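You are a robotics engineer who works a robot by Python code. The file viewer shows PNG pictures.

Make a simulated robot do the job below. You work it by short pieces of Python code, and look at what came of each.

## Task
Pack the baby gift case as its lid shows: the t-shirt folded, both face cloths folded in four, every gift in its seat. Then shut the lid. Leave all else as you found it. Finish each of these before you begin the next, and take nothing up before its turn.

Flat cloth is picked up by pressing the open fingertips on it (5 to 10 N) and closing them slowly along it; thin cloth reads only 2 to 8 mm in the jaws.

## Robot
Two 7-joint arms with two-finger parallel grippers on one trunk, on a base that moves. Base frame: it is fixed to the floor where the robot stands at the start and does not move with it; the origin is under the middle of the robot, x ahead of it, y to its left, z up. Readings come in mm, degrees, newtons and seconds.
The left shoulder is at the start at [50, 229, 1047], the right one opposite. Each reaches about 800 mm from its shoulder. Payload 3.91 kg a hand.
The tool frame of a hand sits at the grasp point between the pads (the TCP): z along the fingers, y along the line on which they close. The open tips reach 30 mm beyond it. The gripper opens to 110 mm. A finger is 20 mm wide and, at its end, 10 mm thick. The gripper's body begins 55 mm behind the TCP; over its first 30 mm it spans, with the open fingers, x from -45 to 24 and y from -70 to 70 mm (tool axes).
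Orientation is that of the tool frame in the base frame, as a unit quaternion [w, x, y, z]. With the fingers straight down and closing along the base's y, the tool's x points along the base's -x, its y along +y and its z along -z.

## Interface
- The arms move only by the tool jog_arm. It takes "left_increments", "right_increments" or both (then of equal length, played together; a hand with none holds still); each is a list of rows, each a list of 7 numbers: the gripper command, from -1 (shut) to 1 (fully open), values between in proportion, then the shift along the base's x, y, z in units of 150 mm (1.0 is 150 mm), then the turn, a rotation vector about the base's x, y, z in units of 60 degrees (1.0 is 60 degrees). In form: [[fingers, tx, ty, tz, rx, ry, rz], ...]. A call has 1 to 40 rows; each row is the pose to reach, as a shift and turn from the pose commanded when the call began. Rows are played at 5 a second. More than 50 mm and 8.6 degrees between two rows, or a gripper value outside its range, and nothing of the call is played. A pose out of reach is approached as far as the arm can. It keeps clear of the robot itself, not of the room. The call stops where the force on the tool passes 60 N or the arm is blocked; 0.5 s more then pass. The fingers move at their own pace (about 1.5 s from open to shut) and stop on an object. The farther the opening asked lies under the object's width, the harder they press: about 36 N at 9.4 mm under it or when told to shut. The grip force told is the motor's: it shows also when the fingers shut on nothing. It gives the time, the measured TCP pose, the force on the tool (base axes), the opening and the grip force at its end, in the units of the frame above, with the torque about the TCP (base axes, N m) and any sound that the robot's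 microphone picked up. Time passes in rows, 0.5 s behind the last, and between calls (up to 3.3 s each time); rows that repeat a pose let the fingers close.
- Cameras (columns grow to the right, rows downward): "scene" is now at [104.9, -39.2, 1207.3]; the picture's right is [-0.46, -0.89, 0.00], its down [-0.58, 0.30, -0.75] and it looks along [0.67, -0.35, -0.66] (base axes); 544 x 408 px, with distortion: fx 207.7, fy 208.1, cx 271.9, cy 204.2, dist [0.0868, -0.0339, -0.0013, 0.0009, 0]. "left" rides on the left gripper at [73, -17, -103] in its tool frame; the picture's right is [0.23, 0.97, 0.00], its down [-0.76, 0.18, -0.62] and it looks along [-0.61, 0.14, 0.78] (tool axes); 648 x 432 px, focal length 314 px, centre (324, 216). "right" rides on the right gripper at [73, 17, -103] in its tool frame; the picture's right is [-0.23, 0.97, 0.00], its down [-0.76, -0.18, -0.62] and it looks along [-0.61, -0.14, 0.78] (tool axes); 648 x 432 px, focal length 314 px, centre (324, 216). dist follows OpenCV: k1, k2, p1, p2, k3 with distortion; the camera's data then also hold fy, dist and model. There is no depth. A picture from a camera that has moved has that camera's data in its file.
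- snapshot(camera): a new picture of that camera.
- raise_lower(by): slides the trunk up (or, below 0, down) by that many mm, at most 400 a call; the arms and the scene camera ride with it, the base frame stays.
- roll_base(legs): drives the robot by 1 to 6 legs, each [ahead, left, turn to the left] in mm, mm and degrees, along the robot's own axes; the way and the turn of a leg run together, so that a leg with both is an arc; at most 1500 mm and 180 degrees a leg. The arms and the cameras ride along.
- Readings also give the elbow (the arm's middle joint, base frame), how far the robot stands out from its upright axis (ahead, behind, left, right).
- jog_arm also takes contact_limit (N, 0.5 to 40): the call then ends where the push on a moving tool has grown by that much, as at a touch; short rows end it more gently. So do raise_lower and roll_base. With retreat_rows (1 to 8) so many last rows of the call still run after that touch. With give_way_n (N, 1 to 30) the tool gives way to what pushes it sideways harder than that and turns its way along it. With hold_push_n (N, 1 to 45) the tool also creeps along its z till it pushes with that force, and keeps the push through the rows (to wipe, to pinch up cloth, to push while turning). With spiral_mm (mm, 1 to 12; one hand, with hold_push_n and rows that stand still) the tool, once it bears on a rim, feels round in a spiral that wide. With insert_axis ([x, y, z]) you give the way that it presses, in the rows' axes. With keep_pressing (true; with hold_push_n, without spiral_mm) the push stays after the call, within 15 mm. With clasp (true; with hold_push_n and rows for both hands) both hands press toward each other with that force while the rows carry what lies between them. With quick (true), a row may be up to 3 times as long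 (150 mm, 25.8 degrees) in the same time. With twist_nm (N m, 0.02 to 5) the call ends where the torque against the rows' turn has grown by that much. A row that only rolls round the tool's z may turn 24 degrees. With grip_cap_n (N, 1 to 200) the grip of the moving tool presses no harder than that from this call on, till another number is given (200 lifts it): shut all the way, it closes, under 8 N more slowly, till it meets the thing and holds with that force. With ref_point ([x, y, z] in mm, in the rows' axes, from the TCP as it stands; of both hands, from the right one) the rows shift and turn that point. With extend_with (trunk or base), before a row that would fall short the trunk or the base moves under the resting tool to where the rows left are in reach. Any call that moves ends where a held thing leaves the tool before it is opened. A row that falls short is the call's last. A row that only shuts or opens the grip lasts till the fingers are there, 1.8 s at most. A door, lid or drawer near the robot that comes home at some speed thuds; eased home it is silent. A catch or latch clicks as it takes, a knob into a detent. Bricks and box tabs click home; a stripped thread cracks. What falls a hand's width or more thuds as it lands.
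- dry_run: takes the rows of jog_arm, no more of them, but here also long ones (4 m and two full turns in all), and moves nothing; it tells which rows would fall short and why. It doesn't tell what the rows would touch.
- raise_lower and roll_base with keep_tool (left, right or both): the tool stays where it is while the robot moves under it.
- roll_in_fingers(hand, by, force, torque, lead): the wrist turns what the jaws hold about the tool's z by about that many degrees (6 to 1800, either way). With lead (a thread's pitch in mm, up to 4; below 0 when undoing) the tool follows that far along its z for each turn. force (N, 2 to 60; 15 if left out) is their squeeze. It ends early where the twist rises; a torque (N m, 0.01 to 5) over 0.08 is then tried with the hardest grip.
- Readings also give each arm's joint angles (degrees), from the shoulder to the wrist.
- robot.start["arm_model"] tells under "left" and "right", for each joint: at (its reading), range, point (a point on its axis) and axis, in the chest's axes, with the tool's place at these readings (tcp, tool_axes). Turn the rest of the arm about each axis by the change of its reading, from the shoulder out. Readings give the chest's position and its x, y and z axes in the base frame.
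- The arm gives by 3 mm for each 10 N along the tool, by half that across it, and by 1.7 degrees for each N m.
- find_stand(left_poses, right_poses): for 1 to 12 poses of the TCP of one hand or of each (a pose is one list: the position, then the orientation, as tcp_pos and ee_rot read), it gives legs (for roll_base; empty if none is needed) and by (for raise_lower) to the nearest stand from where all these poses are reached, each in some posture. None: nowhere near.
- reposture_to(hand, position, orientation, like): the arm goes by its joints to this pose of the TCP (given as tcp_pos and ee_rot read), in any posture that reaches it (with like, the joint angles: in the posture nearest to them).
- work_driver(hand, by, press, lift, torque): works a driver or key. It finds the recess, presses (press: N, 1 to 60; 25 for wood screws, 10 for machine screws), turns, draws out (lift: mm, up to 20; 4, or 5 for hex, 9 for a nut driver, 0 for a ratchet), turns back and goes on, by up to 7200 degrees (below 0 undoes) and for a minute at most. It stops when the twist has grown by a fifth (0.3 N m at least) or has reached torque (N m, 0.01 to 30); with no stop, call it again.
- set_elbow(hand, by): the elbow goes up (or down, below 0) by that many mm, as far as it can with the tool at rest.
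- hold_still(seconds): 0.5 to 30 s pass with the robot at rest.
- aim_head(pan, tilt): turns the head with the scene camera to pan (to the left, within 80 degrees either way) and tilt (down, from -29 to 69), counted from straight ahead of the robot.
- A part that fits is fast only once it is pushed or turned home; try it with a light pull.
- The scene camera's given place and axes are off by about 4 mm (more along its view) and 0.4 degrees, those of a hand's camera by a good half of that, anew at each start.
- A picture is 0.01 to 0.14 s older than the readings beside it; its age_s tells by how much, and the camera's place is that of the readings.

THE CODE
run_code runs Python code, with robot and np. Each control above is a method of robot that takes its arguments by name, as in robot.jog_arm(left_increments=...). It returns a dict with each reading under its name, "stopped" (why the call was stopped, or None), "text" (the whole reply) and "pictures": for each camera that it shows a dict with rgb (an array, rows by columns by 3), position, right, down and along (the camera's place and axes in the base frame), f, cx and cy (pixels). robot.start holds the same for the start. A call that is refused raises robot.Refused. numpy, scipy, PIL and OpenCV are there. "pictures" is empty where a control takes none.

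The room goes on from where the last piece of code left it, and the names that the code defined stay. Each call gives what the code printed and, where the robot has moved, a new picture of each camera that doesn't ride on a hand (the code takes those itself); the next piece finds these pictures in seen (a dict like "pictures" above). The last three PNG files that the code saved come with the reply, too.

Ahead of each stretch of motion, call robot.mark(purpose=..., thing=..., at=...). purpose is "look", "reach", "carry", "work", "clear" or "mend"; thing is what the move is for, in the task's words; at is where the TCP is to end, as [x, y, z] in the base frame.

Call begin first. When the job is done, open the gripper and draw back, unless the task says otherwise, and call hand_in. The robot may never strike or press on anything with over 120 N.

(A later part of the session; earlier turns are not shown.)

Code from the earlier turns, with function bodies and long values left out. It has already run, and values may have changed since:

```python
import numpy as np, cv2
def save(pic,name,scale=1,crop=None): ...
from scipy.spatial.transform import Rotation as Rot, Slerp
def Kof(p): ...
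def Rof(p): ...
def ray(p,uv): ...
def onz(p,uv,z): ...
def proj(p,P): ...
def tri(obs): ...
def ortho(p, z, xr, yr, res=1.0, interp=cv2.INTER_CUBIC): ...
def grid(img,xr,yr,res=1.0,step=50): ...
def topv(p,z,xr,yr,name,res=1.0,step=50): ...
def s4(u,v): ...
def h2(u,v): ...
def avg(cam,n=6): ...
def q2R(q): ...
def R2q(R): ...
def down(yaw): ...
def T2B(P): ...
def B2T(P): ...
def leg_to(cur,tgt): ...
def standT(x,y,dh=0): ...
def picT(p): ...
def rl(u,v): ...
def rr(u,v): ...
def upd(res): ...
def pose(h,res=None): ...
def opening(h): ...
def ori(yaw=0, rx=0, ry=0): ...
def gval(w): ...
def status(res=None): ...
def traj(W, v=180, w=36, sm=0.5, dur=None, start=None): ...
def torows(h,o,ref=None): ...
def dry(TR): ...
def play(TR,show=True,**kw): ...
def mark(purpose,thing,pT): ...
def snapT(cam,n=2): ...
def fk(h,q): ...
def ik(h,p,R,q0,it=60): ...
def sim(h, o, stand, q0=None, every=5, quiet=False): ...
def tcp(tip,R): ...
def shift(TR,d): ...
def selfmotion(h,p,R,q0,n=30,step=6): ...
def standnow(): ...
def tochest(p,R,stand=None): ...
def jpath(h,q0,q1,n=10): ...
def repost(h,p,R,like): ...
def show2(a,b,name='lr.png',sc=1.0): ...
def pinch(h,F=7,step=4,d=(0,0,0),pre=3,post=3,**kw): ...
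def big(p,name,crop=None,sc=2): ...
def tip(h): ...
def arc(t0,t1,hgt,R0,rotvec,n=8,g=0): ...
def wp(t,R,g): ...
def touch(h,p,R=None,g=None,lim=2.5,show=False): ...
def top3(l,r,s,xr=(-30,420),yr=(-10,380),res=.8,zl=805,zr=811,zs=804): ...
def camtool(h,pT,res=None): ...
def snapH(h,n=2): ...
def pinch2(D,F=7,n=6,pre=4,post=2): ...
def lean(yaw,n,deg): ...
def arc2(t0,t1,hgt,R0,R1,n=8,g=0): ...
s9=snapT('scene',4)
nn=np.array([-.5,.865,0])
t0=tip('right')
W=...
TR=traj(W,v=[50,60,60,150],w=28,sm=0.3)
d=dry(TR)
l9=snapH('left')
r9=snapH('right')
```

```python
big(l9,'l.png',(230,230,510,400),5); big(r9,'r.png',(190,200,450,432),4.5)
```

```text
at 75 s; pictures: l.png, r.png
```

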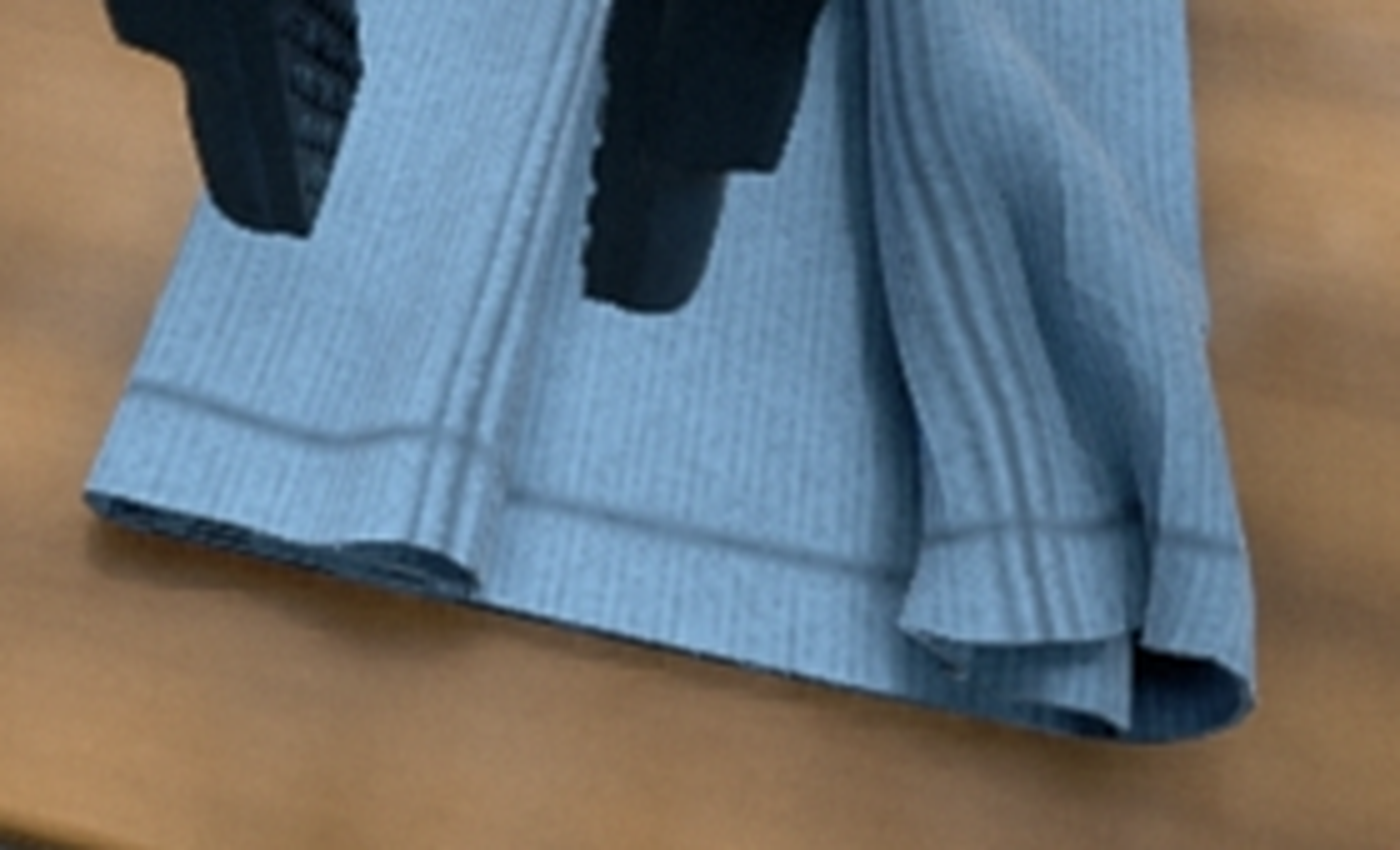

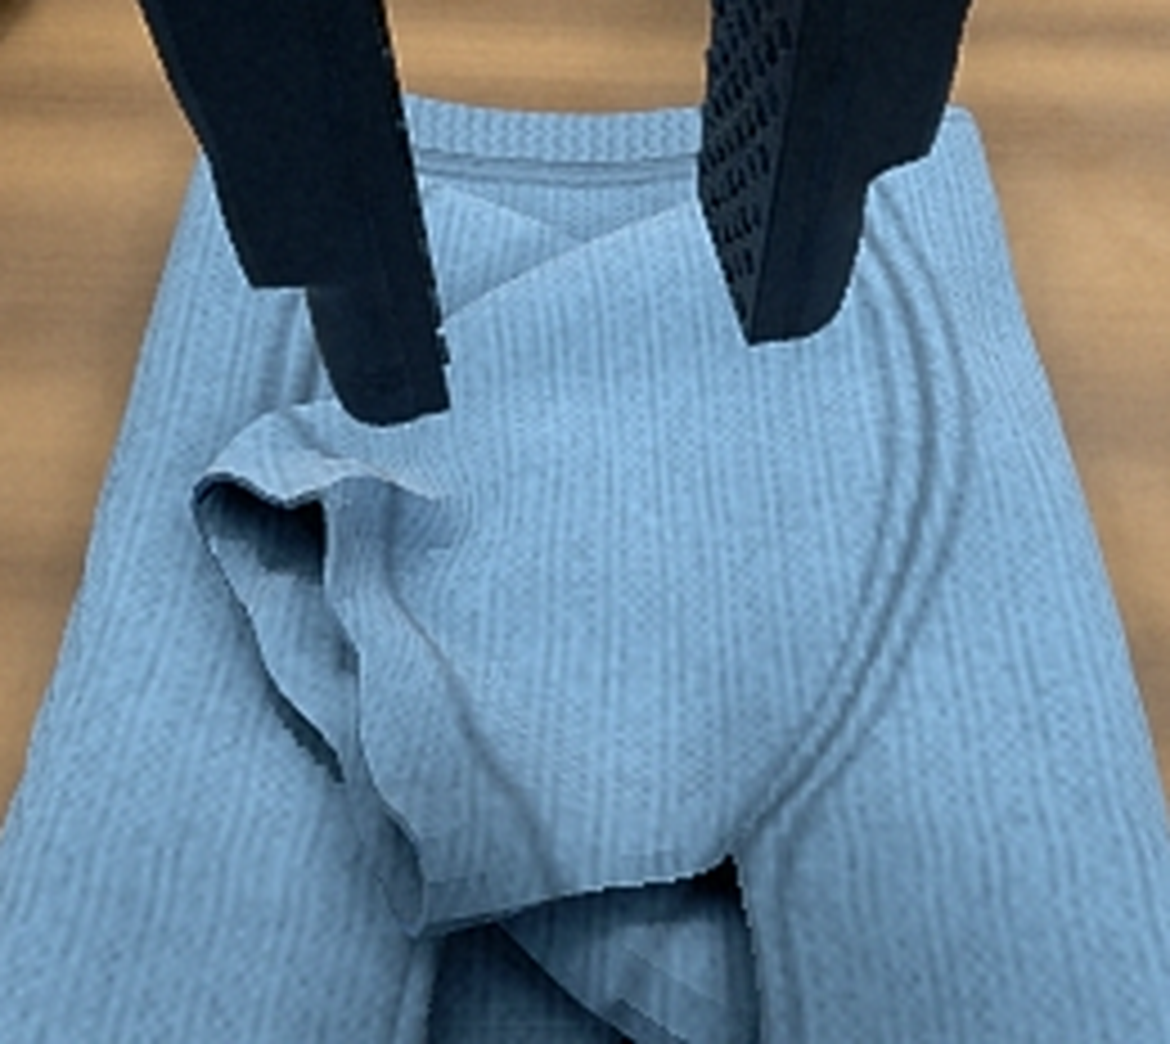

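```python
Wapp={'left':[([56,255,900],ori(45),24),([56,241,842],ori(90),24)],
      'right':[([220,120,960],ori(5),60),([60,-60,990],ori(0),80)]}
TRa=traj(Wapp)
dry(TRa)
st={'left':([62,241,833],ori(90),0)}
z0=803
Wf={'left':[wp([55,241,z0+25],ori(90),0),wp([0,241,z0+90],ori(90),0),wp([-8,241,z0+125],ori(90),0),wp([50,241,z0+105],ori(90,ry=8),0),wp([120,241,z0+70],ori(90,ry=16),0),wp([180,241,z0+45],ori(90,ry=24),0),wp([212,241,z0+25],ori(90,ry=27),0)]}
TRf=traj(Wf,v=120,start=st)
full={'left':TRa['left']+TRf['left'],'right':TRa['right']+[TRa['right'][-1]]*len(TRf['left'])}
dry(full)
sim('left',full['left'],standnow(),every=4)
print(ori(90,ry=27).apply([0,0,1]))
```

```text
dry 16 rows: every row is in reach
dry 36 rows: every row is in reach
left 0 [ 55. 269. 915.] q [104, 23, -93, 116, -77, 87, -86] err 0.0 0.0 elb [  46.  570. 1117.] wr [  55.  270. 1105.]
left 4 [ 55. 261. 906.] q [105, 22, -95, 115, -78, 85, -62] err 0.0 0.0 elb [  49.  561. 1120.] wr [  55.  261. 1096.]
left 8 [ 56. 252. 890.] q [105, 20, -98, 115, -79, 81, -34] err 0.1 0.0 elb [  52.  550. 1120.] wr [  56.  253. 1080.]
left 12 [ 56. 244. 856.] q [103, 17, -103, 114, -82, 77, -7] err 0.1 0.0 elb [  58.  538. 1110.] wr [  56.  244. 1046.]
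left 16 [ 61. 241. 838.] q [101, 16, -105, 112, -84, 75, 4] err 0.1 0.0 elb [  61.  532. 1102.] wr [  60.  241. 1028.]
left 20 [ 17. 241. 904.] q [108, 17, -97, 120, -75, 80, 10] err 0.0 0.0 elb [  50.  536. 1141.] wr [  16.  241. 1094.]
left 24 [ 22. 241. 948.] q [111, 18, -92, 115, -66, 85, 5] err 0.0 0.0 elb [  44.  541. 1154.] wr [  35.  241. 1138.]
left 28 [107. 241. 912.] q [102, 15, -96, 92, -65, 90, -14] err 0.0 0.0 elb [  60.  527. 1110.] wr [ 152.  241. 1097.]
left 32 [191. 241. 874.] q [95, 4, -99, 58, -62, 99, -36] err 0.0 0.0 elb [  72.  468. 1071.] wr [ 268.  241. 1048.]
left 35 [226. 241. 855.] q [92, -5, -103, 36, -61, 105, -49] err 0.3 0.0 elb [  69.  417. 1052.] wr [ 311.  241. 1024.]
[-4.53990500e-01  1.66533454e-16 -8.91006524e-01]
at 75 s; pictures: scene
```

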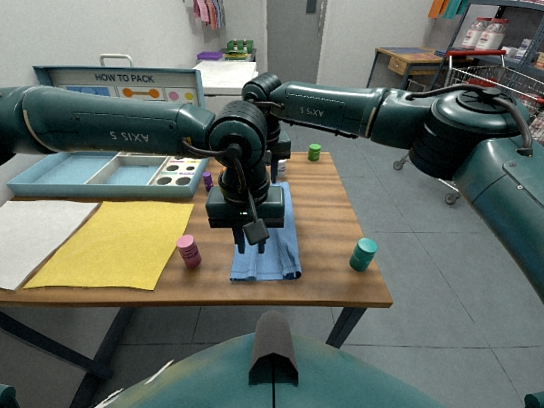

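```python
mark('reach','t-shirt (middle of the hem)',[56,241,833])
play(TRa,show=False)
touch('left',[56,241,824],show=True)
l9=snapH('left'); s9=snapT('scene',4); big(l9,'l.png')
```

```text
t 80.1 stopped stopped in row 5 (left hand): the force on the tool changed by as much as was asked; the commanded pose now lies on the row's line, as far along as the tool got
left p [ 56.4 240.6 833. ] z [-0.  0. -1.] y [-1. -0.  0.] F [-0.1 -0.2  1.8] open 23.9 gf 0.0 elb [  62.  532. 1095.] q [100, 16, -104, 113, -86, 76, 5]
right p [ 59.7 -59.7 989.7] z [-0. -0. -1.] y [-0.01  1.   -0.  ] F [ 0.2 -0.2 -0.1] open 80.9 gf 0.1 elb [-126. -280. 1095.] q [113, 71, -89, 122, -71, 105, -127]
base [-282.  236.] 0.1 chest z 1047.6 out [410.0, 300.0, 360.0, 580.0]
  >> left joints allow a turn about the tool's z of: [170.0, -170.0]
  >> stopped in row 5 (left hand): the force on the tool changed by as much as was asked; the commanded pose now lies on the row's line, as far along as the tool got
at 80 s; pictures: scene, l.png
```

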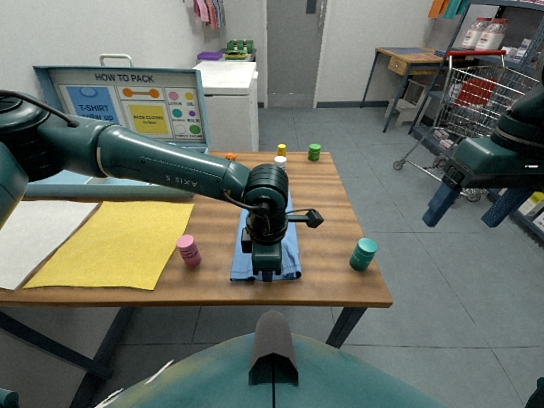

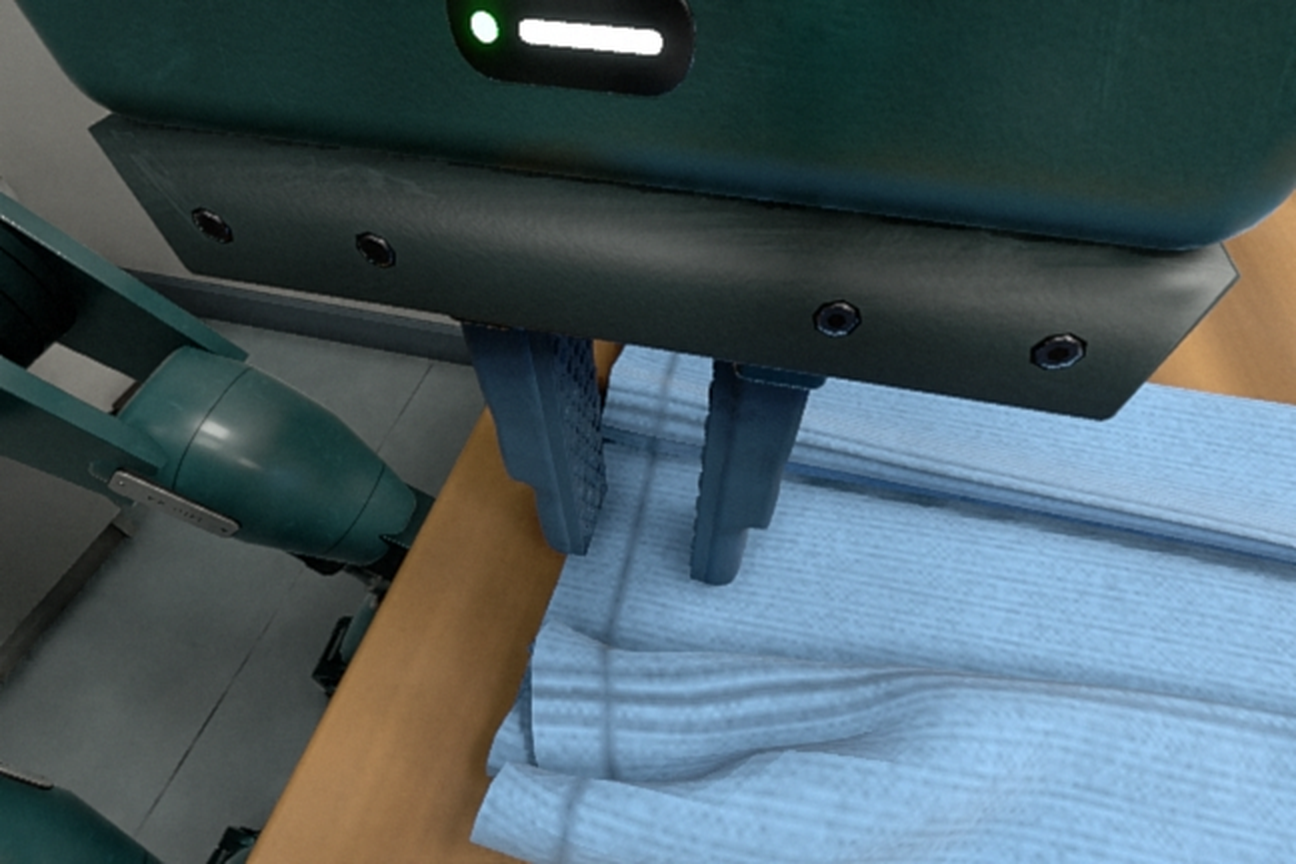

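```python
lbase=l9
mark('work','t-shirt (fold in half)',[200,241,870])
pinch('left',d=(6,0,0),step=5,pre=2,post=3)
l9=snapH('left'); big(l9,'l.png',(200,150,500,400),3)
topv(lbase,0,(-700,400),(-100,1100),'top.png',1.5,100)
```

```text
t 82.2 stopped None
left p [ 60.5 240.8 832.5] z [ 0. -0. -1.] y [-1.  0. -0.] F [-1.7 -0.6  7.2] open 0.0 gf 28.1 elb [  62.  534. 1094.] q [100, 17, -104, 112, -86, 76, 4]
right p [ 59.4 -59.8 989.9] z [-0. -0. -1.] y [-0.01  1.   -0.  ] F [ 0.  -0.1 -0.1] open 80.9 gf 0.1 elb [-126. -280. 1095.] q [113, 71, -89, 122, -71, 105, -127]
base [-282.  236.] 0.1 chest z 1047.6 out [410.0, 300.0, 360.0, 580.0]
  >> left joints allow a turn about the tool's z of: [170.0, -170.0]
at 82 s; pictures: scene, l.png, top.png
```

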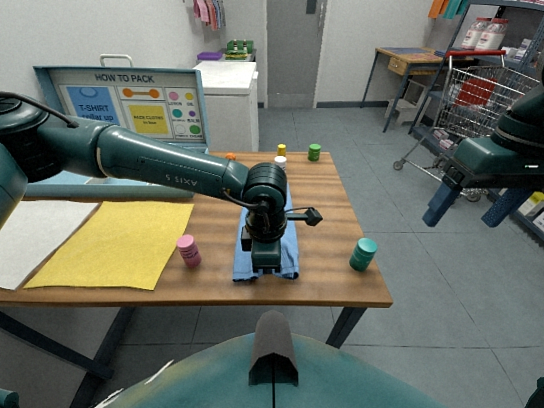

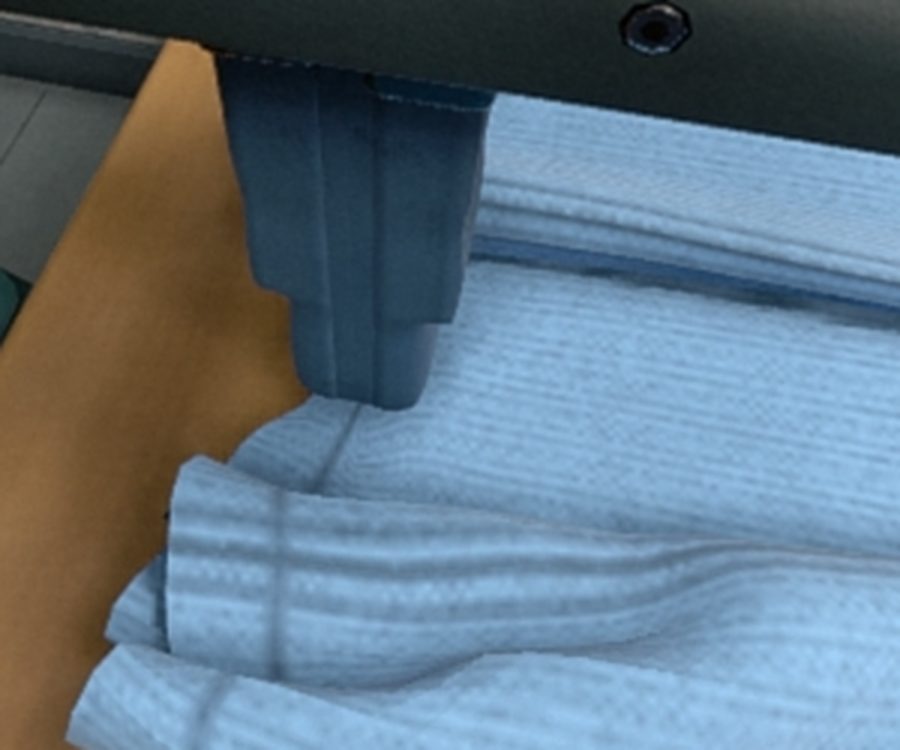

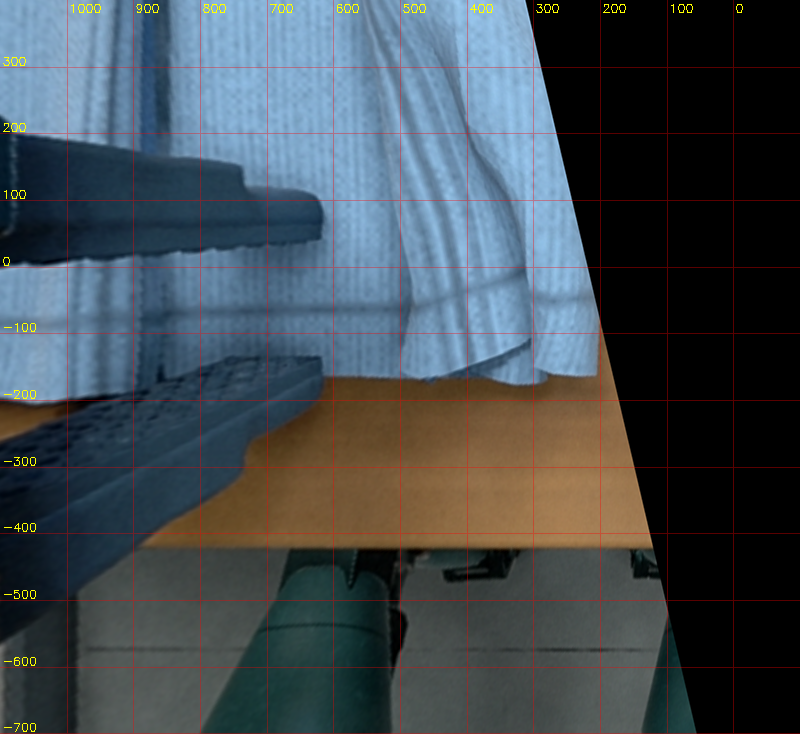

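```python
mark('mend','t-shirt (pinch the hem again)',[72,241,833])
play(traj({'left':[([60.5,241,841],ori(90),0),([73,241,843],ori(90),42),([73,241,837],ori(90),42)]},v=60,sm=0.3),show=False)
l9=snapH('left'); big(l9,'l.png',(150,150,550,432),3)
topv(l9,803,(0,200),(150,350),'top.png',0.25,10)
```

```text
at 84 s; pictures: scene, l.png, top.png
```

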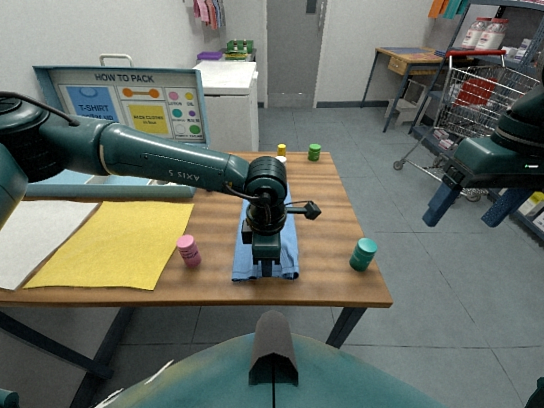

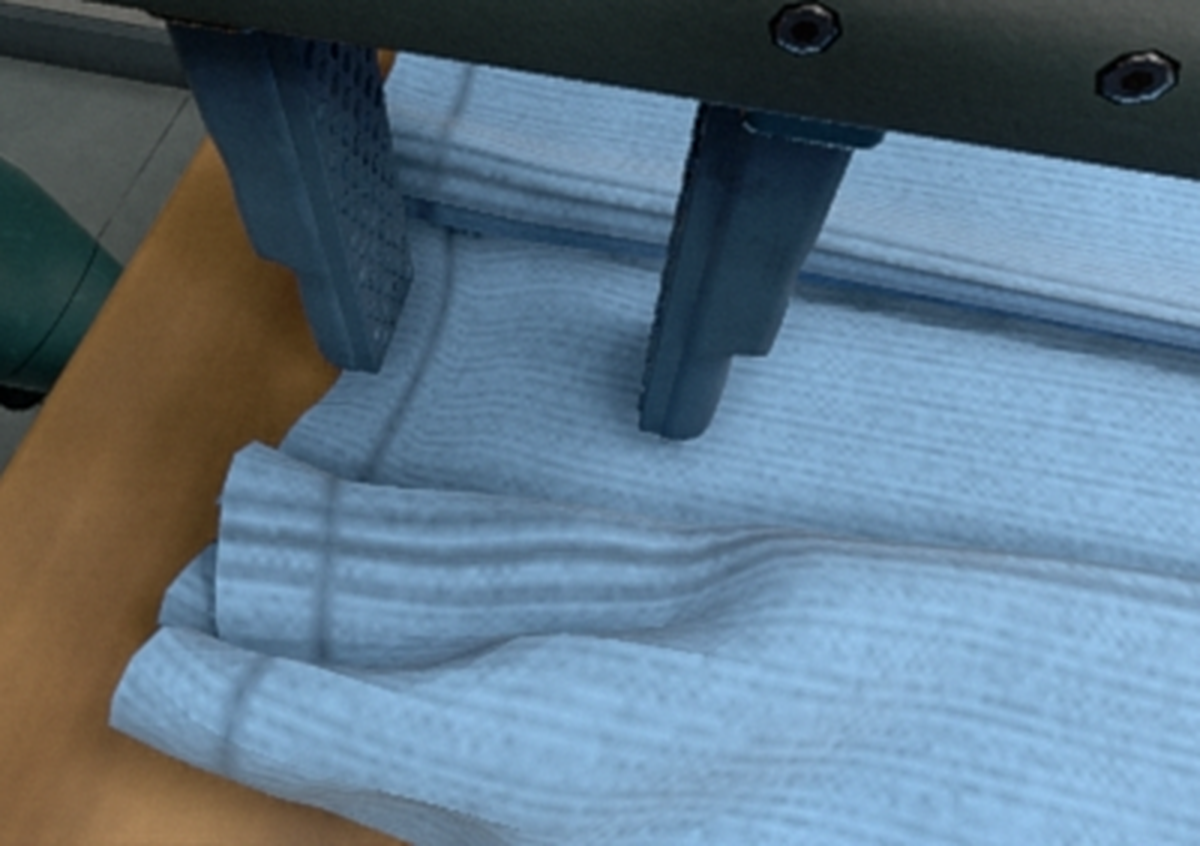

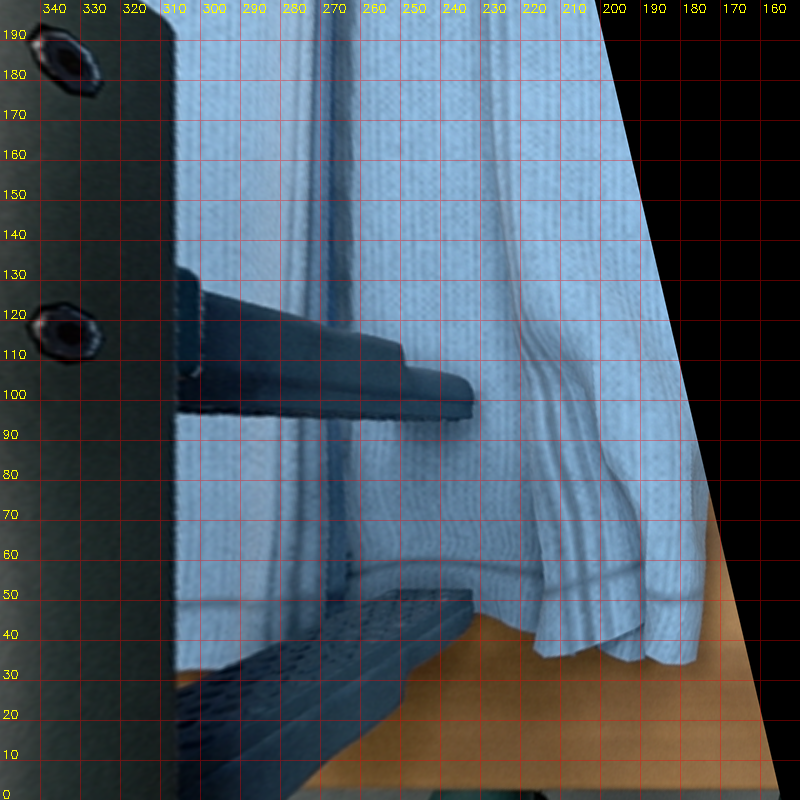

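```python
play(traj({'left':[([77,241,834],ori(90),42)]},v=30,sm=0.2),show=False)
pinch('left',F=9,d=(4,0,0),step=4.5,pre=3,post=3)
l9=snapH('left'); big(l9,'l.png',(150,150,550,432),3)
```

```text
t 92.8 stopped None
left p [ 80.8 240.  832.3] z [ 0. -0. -1.] y [-1. -0. -0.] F [-0.7 -0.5  8. ] open 3.4 gf 36.2 elb [  63.  533. 1091.] q [99, 16, -104, 108, -85, 76, 0]
right p [ 59.3 -59.7 990. ] z [-0. -0. -1.] y [-0.01  1.   -0.  ] F [ 0.  -0.1  0. ] open 80.9 gf 0.1 elb [-126. -280. 1095.] q [113, 71, -89, 122, -71, 105, -127]
base [-282.  236.] 0.1 chest z 1047.6 out [430.0, 300.0, 360.0, 580.0]
  >> left joints allow a turn about the tool's z of: [170.0, -170.0]
at 93 s; pictures: scene, l.png
```

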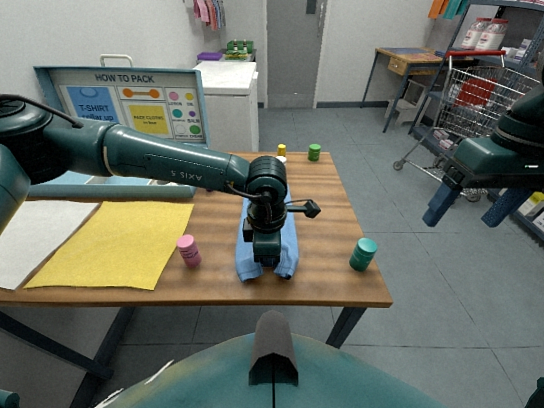

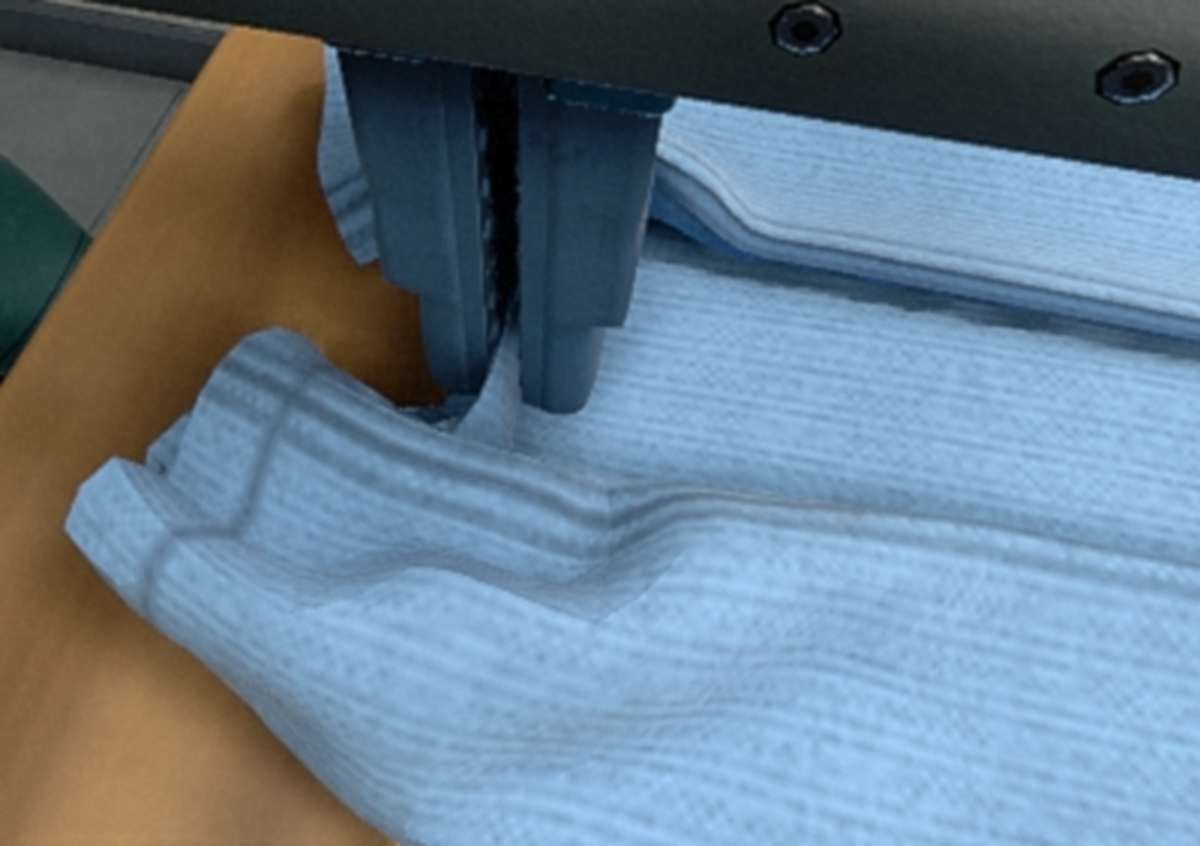

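```python
mark('work','t-shirt (fold in half)',[10,241,955])
Wf={'left':[wp([72,241,z0+25],ori(90),0),wp([15,241,z0+80],ori(90),0),wp([5,241,z0+115],ori(90),0)]}
TRf=traj(Wf,v=100)
play(TRf)
l9=snapH('left'); r9=snapH('right'); s9=snapT('scene',4); show2(l9,r9,sc=1.2); save(s9,'s.png',5,(170,150,370,330))
```

```text
t 95.1 stopped None
left p [  5.4 241.9 944.2] z [ 0.  0. -1.] y [-1. -0. -0.] F [ 0.2  0.  -0.5] open 3.4 gf 35.9 elb [  45.  539. 1154.] q [111, 18, -91, 120, -70, 85, 11]
right p [ 59.8 -59.6 989.8] z [-0. -0. -1.] y [-0.01  1.   -0.  ] F [-0.1  0.1  0. ] open 80.9 gf 0.0 elb [-126. -280. 1095.] q [113, 71, -89, 122, -71, 105, -127]
base [-282.  236.] 0.1 chest z 1047.5 out [400.0, 300.0, 360.0, 580.0]
  >> left joints allow a turn about the tool's z of: [190.0, -210.0]
at 95 s; pictures: scene, lr.png, s.png
```

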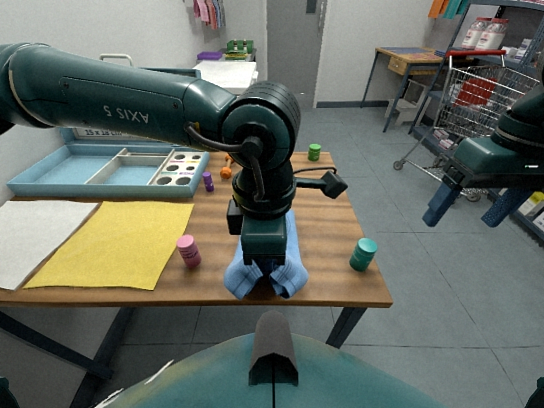

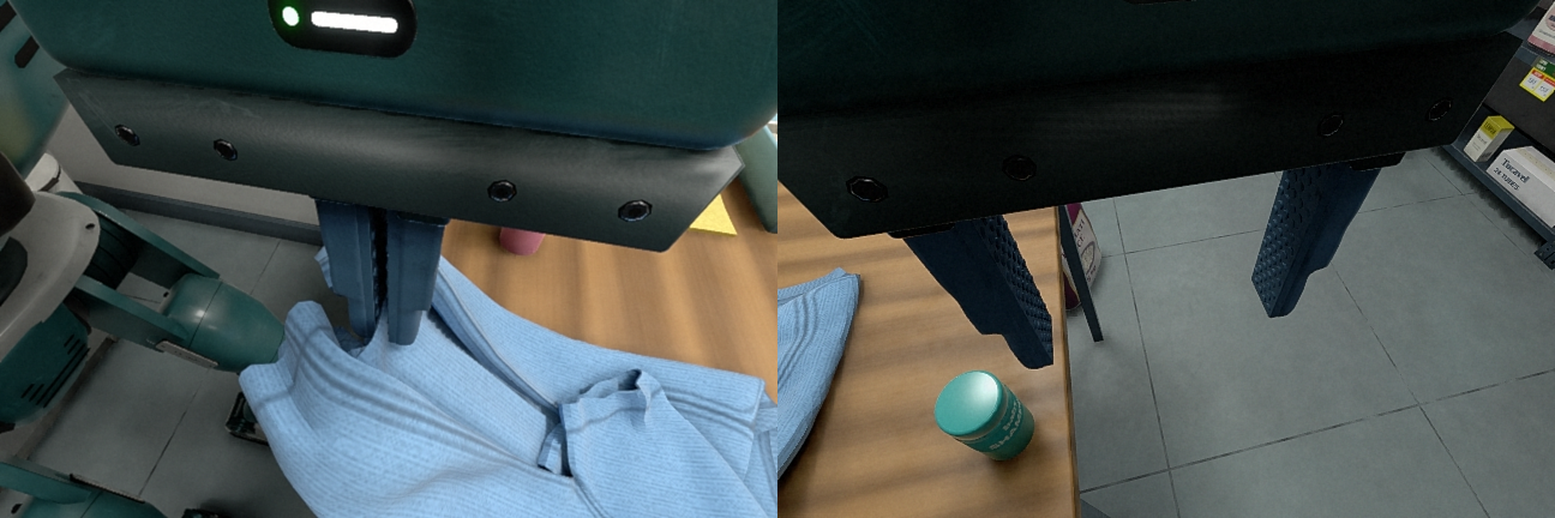

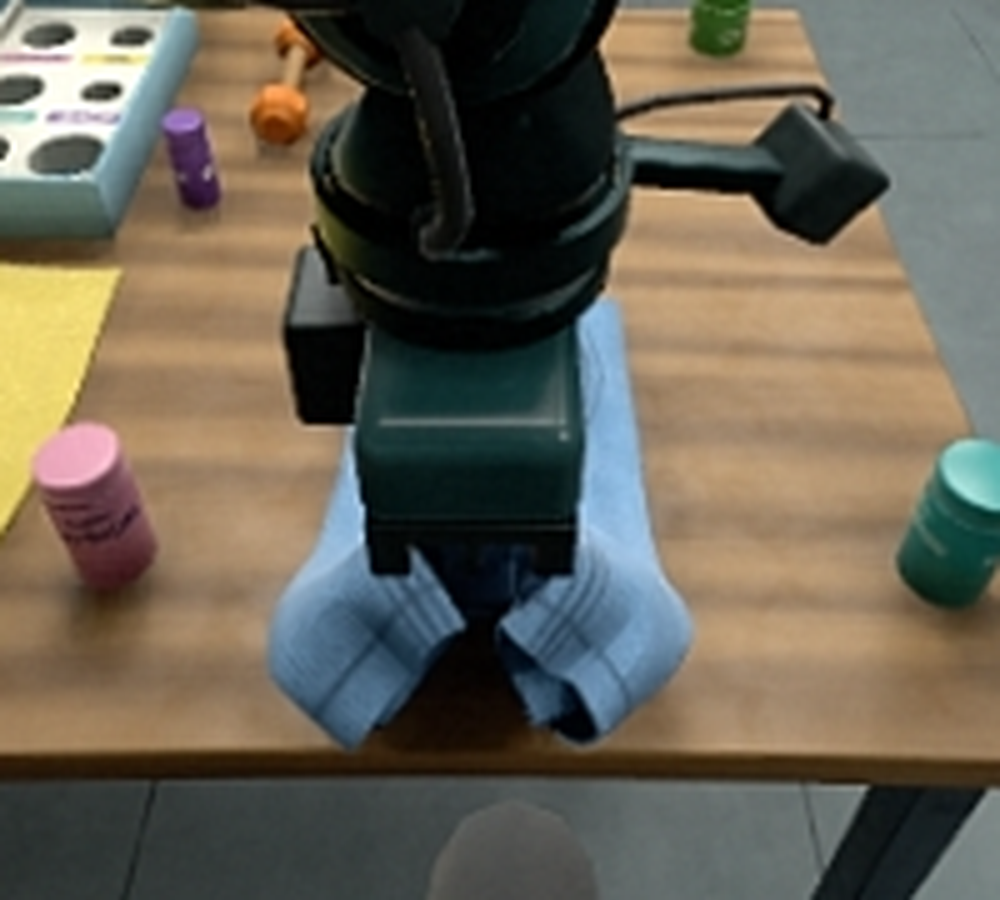

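```python
top3(l9,r9,s9,(-50,400),(100,400),.7,810,815,808)
def flat(h,pitch,splay):
    # closing axis in the X-Z plane, camera inward, body leaning to the robot by pitch and outward by splay
    if h=='left': return Rot.from_euler('y',-pitch,degrees=True)*Rot.from_euler('x',-splay,degrees=True)*ori(90)
    return Rot.from_euler('y',-pitch,degrees=True)*Rot.from_euler('x',splay,degrees=True)*ori(-90)
print(flat('left',50,25).apply([0,0,1]),flat('right',50,25).apply([0,0,1]))
def drystand(W,stand,v=400,w=80):
    s=standnow(); d=np.array([s[0]-stand[0],s[1]-stand[1],s[3]-stand[2]])
    W2={h:[(np.array(a[0])+d,)+tuple(a[1:]) for a in l] for h,l in W.items()}
    return dry(traj(W2,v=v,w=w,sm=0.05))
for stand in [(-400,245,1047),(-360,245,1147),(-400,245,1147),(-340,245,1200)]:
    W={h:[wp([30,y,900],flat(h,30,25),50),wp([0,y,806],flat(h,50,25),50),wp([0,y,900],flat(h,30,25),0),wp([120,y,880],flat(h,0,25),0),wp([200,y,835],flat(h,-12,25),0)] for h,y in (('left',303),('right',187))}
    print(stand); drystand(W,stand)
```

```text
[ 0.69427204 -0.42261826 -0.58256342] [ 0.69427204  0.42261826 -0.58256342]
(-400, 245, 1047)
dry 14 rows: every row is in reach
(-360, 245, 1147)
dry 14 rows: left hand would fall short: row 7, 8, 9 (row 7: joint 5 at its end (1 is at the shoulder); short by 35.0 mm and 7.0 degrees; another posture of the arm reaches the last pose; with extend_with the robot looks for a place from which the rows are in reach)
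right hand would fall short: row 7, 8, 9 (row 7: joint 5 at its end (1 is at the shoulder); short by 34.0 mm and 6.0 degrees; another posture of the arm reaches the last pose; with extend_with the robot looks for a place from which the rows are in reach)
(-400, 245, 1147)
dry 14 rows: left hand would fall short: row 7, 8 (row 7: joint 5 at its end (1 is at the shoulder); short by 24.0 mm and 5.0 degrees; another posture of the arm reaches the last pose; with extend_with the robot looks for a place from which the rows are in reach)
right hand would fall short: row 7, 8 (row 7: joint 5 at its end (1 is at the shoulder); short by 18.0 mm and 3.0 degrees; another posture of the arm reaches the last pose; with extend_with the robot looks for a place from which the rows are in reach)
(-340, 245, 1200)
dry 14 rows: left hand would fall short: row 7, 8, 9 (row 7: joint 5 at its end (1 is at the shoulder); short by 56.0 mm and 10.0 degrees; another posture of the arm reaches the last pose; with extend_with the robot looks for a place from which the rows are in reach)
right hand would fall short: row 7, 8, 9 (row 7: joint 5 at its end (1 is at the shoulder); short by 56.0 mm and 11.0 degrees; another posture of the arm reaches the last pose; with extend_with the robot looks for a place from which the rows are in reach)
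at 95 s; pictures: scene, top.png
```

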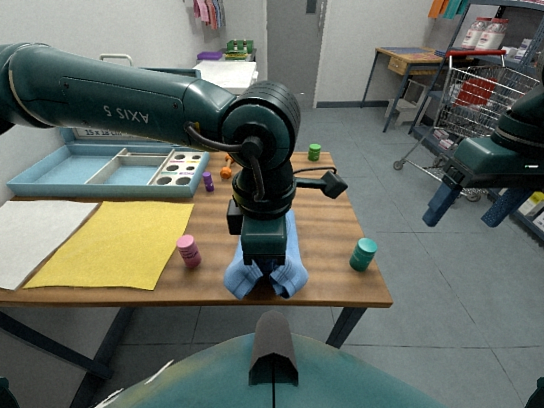

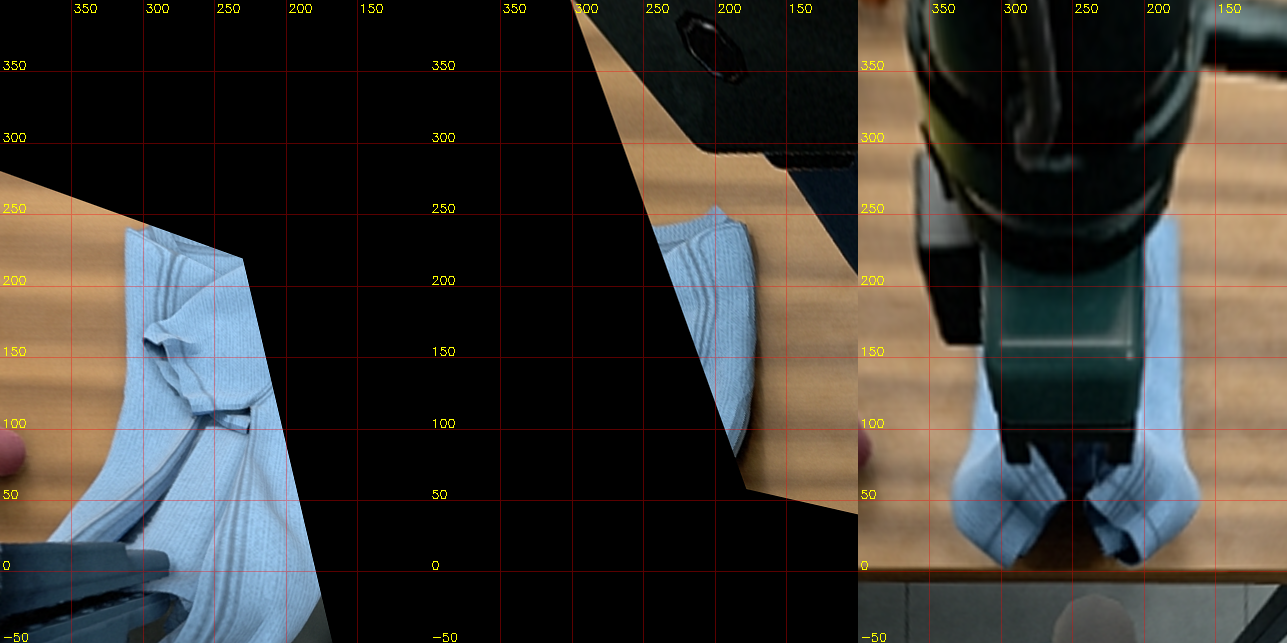

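```python
mark('mend','t-shirt (lay the hem over the table edge)',[212,246,843])
TR=traj({'right':[([170,120,930],ori(),86),([212,246,885],ori(),86),([212,246,856],ori(),86)]})
d=dry(TR)
if 'short' not in d['text']:
    play(TR,show=False)
    touch('right',[212,246,832],show=True)
r9=snapH('right'); l9=snapH('left'); show2(l9,r9,sc=1.2)
```

```text
dry 14 rows: every row is in reach
t 100.3 stopped stopped in row 7 (right hand): the force on the tool changed by as much as was asked; the commanded pose now lies on the row's line, as far along as the tool got
left p [  5.4 241.7 943.8] z [ 0.  0. -1.] y [-1.  0. -0.] F [ 0.3  0.2 -0.1] open 3.4 gf 36.4 elb [  45.  539. 1154.] q [111, 18, -91, 120, -70, 85, 11]
right p [211.9 246.2 841.9] z [ 0.  0. -1.] y [-0.  1.  0.] F [0.1 0.  1.8] open 84.0 gf 0.1 elb [  72.  -19. 1064.] q [93, 8, -98, 75, -85, 83, -114]
base [-282.  236.] 0.1 chest z 1048.5 out [550.0, 300.0, 360.0, 320.0]
  >> right joints allow a turn about the tool's z of: [290.0, -50.0]
  >> stopped in row 7 (right hand): the force on the tool changed by as much as was asked; the commanded pose now lies on the row's line, as far along as the tool got
at 100 s; pictures: scene, lr.png
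```

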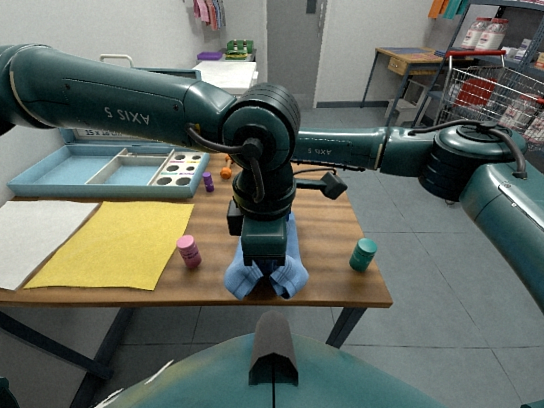

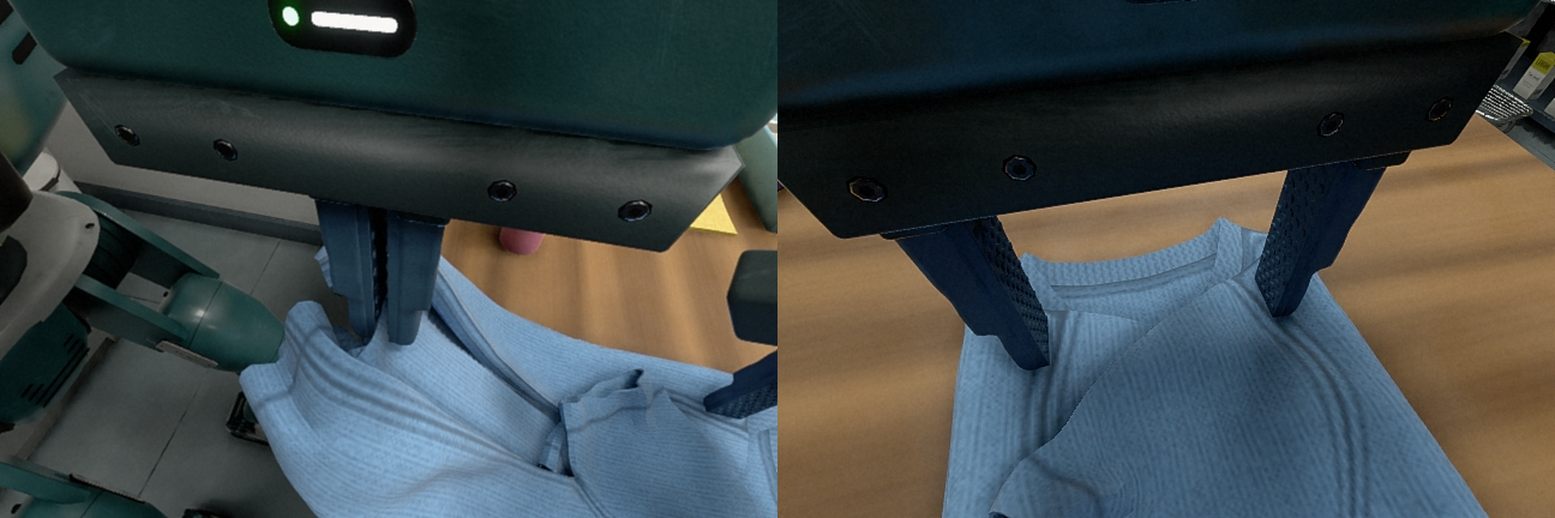

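```python
pr,Rr_=pose('right')
W={'left':[([8,241.5,890],ori(90),0),([10,241.5,842],ori(90),0),([33,241.5,833],ori(90),0)],
   'right':[(pr+[17,0,-0.6],ori(),86),(pr+[36,0,-0.6],ori(),86),(pr+[60,0,-0.4],ori(),86)]}
play(traj(W,v=70,sm=0.4))
r9=snapH('right'); l9=snapH('left'); show2(l9,r9,sc=1.2)
```

```text
t 103.3 stopped None
left p [ 33.  241.1 834.2] z [ 0.  0. -1.] y [-1. -0. -0.] F [-0.7  0.1  3.3] open 3.4 gf 36.0 elb [  63.  532. 1093.] q [99, 16, -103, 117, -87, 77, 10]
right p [271.4 245.8 842. ] z [-0.  0. -1.] y [0. 1. 0.] F [-1.2 -0.6  2.9] open 83.7 gf 0.2 elb [  73.   22. 1055.] q [92, 1, -97, 53, -84, 85, -128]
base [-282.  236.] 0.1 chest z 1048.6 out [610.0, 300.0, 360.0, 300.0]
  >> left joints allow a turn about the tool's z of: [180.0, -160.0]
  >> right joints allow a turn about the tool's z of: [300.0, -40.0]
at 103 s; pictures: scene, lr.png
```

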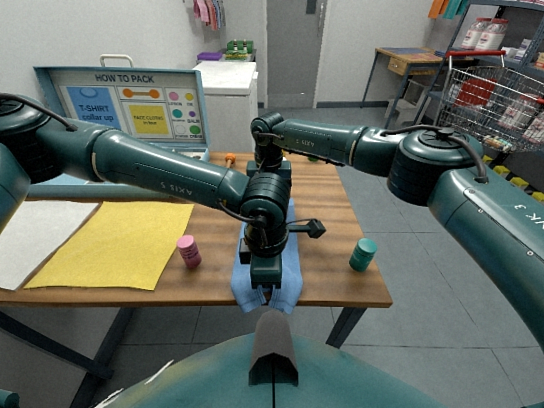

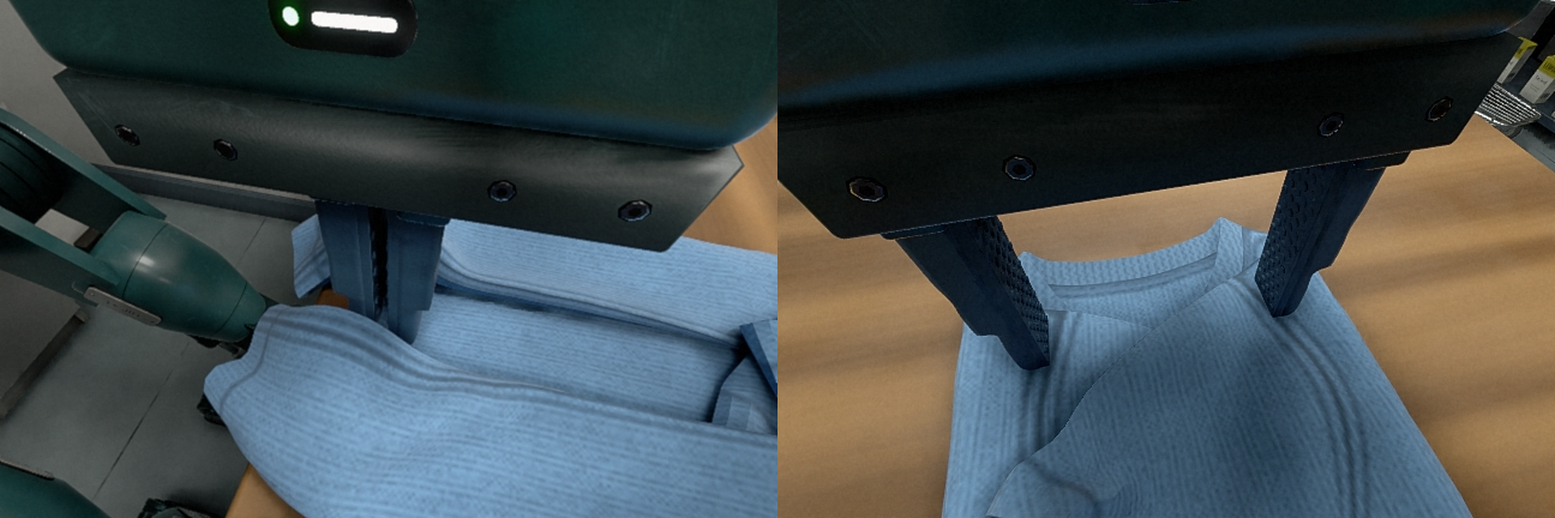

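```python
pl,_=pose('left')
play(traj({'left':[(pl+[-20,0,-1.3],ori(90),44)]},v=20,sm=0.3),show=False)
pl,_=pose('left'); pr,_=pose('right')
mark('clear','t-shirt (hands off, toward the hem corners)',[60,350,940])
W={'left':[(pl+[0,0,45],ori(90),44),([50,330,930],flat('left',10,15),50),([75,350,945],flat('left',20,25),50)],
   'right':[(pr+[0,0,45],ori(),86),([170,160,950],Rot.from_euler('x',15,degrees=True)*ori(-45),70),([75,140,950],flat('right',20,25),50)]}
TR=traj(W)
d=dry(TR)
if 'short' not in d['text']: play(TR)
r9=snapH('right'); l9=snapH('left'); s9=snapT('scene',4); show2(l9,r9,sc=1.2); topv(s9,805,(-80,400),(80,420),'top.png',.5,25)
```

```text
dry 17 rows: every row is in reach
t 109.4 stopped None
left p [ 74.2 350.3 942.9] z [ 0.3  -0.43 -0.85] y [-0.94  0.01 -0.34] F [ 0.3  0.2 -0.2] open 49.9 gf 0.0 elb [ -66.  720. 1090.] q [104, 59, -92, 137, -91, 63, -14]
right p [ 75.7 140.  949.1] z [ 0.3   0.42 -0.85] y [0.94 0.01 0.34] F [ 0.4 -0.1 -0.5] open 49.3 gf 0.0 elb [ -45. -234. 1096.] q [104, 54, -90, 136, -92, 64, -10]
base [-282.  236.] 0.1 chest z 1048.9 out [410.0, 300.0, 540.0, 530.0]
  >> left joints allow a turn about the tool's z of: [150.0, -180.0]
  >> right joints allow a turn about the tool's z of: [180.0, -160.0]
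at 109 s; pictures: scene, lr.png, top.png
```

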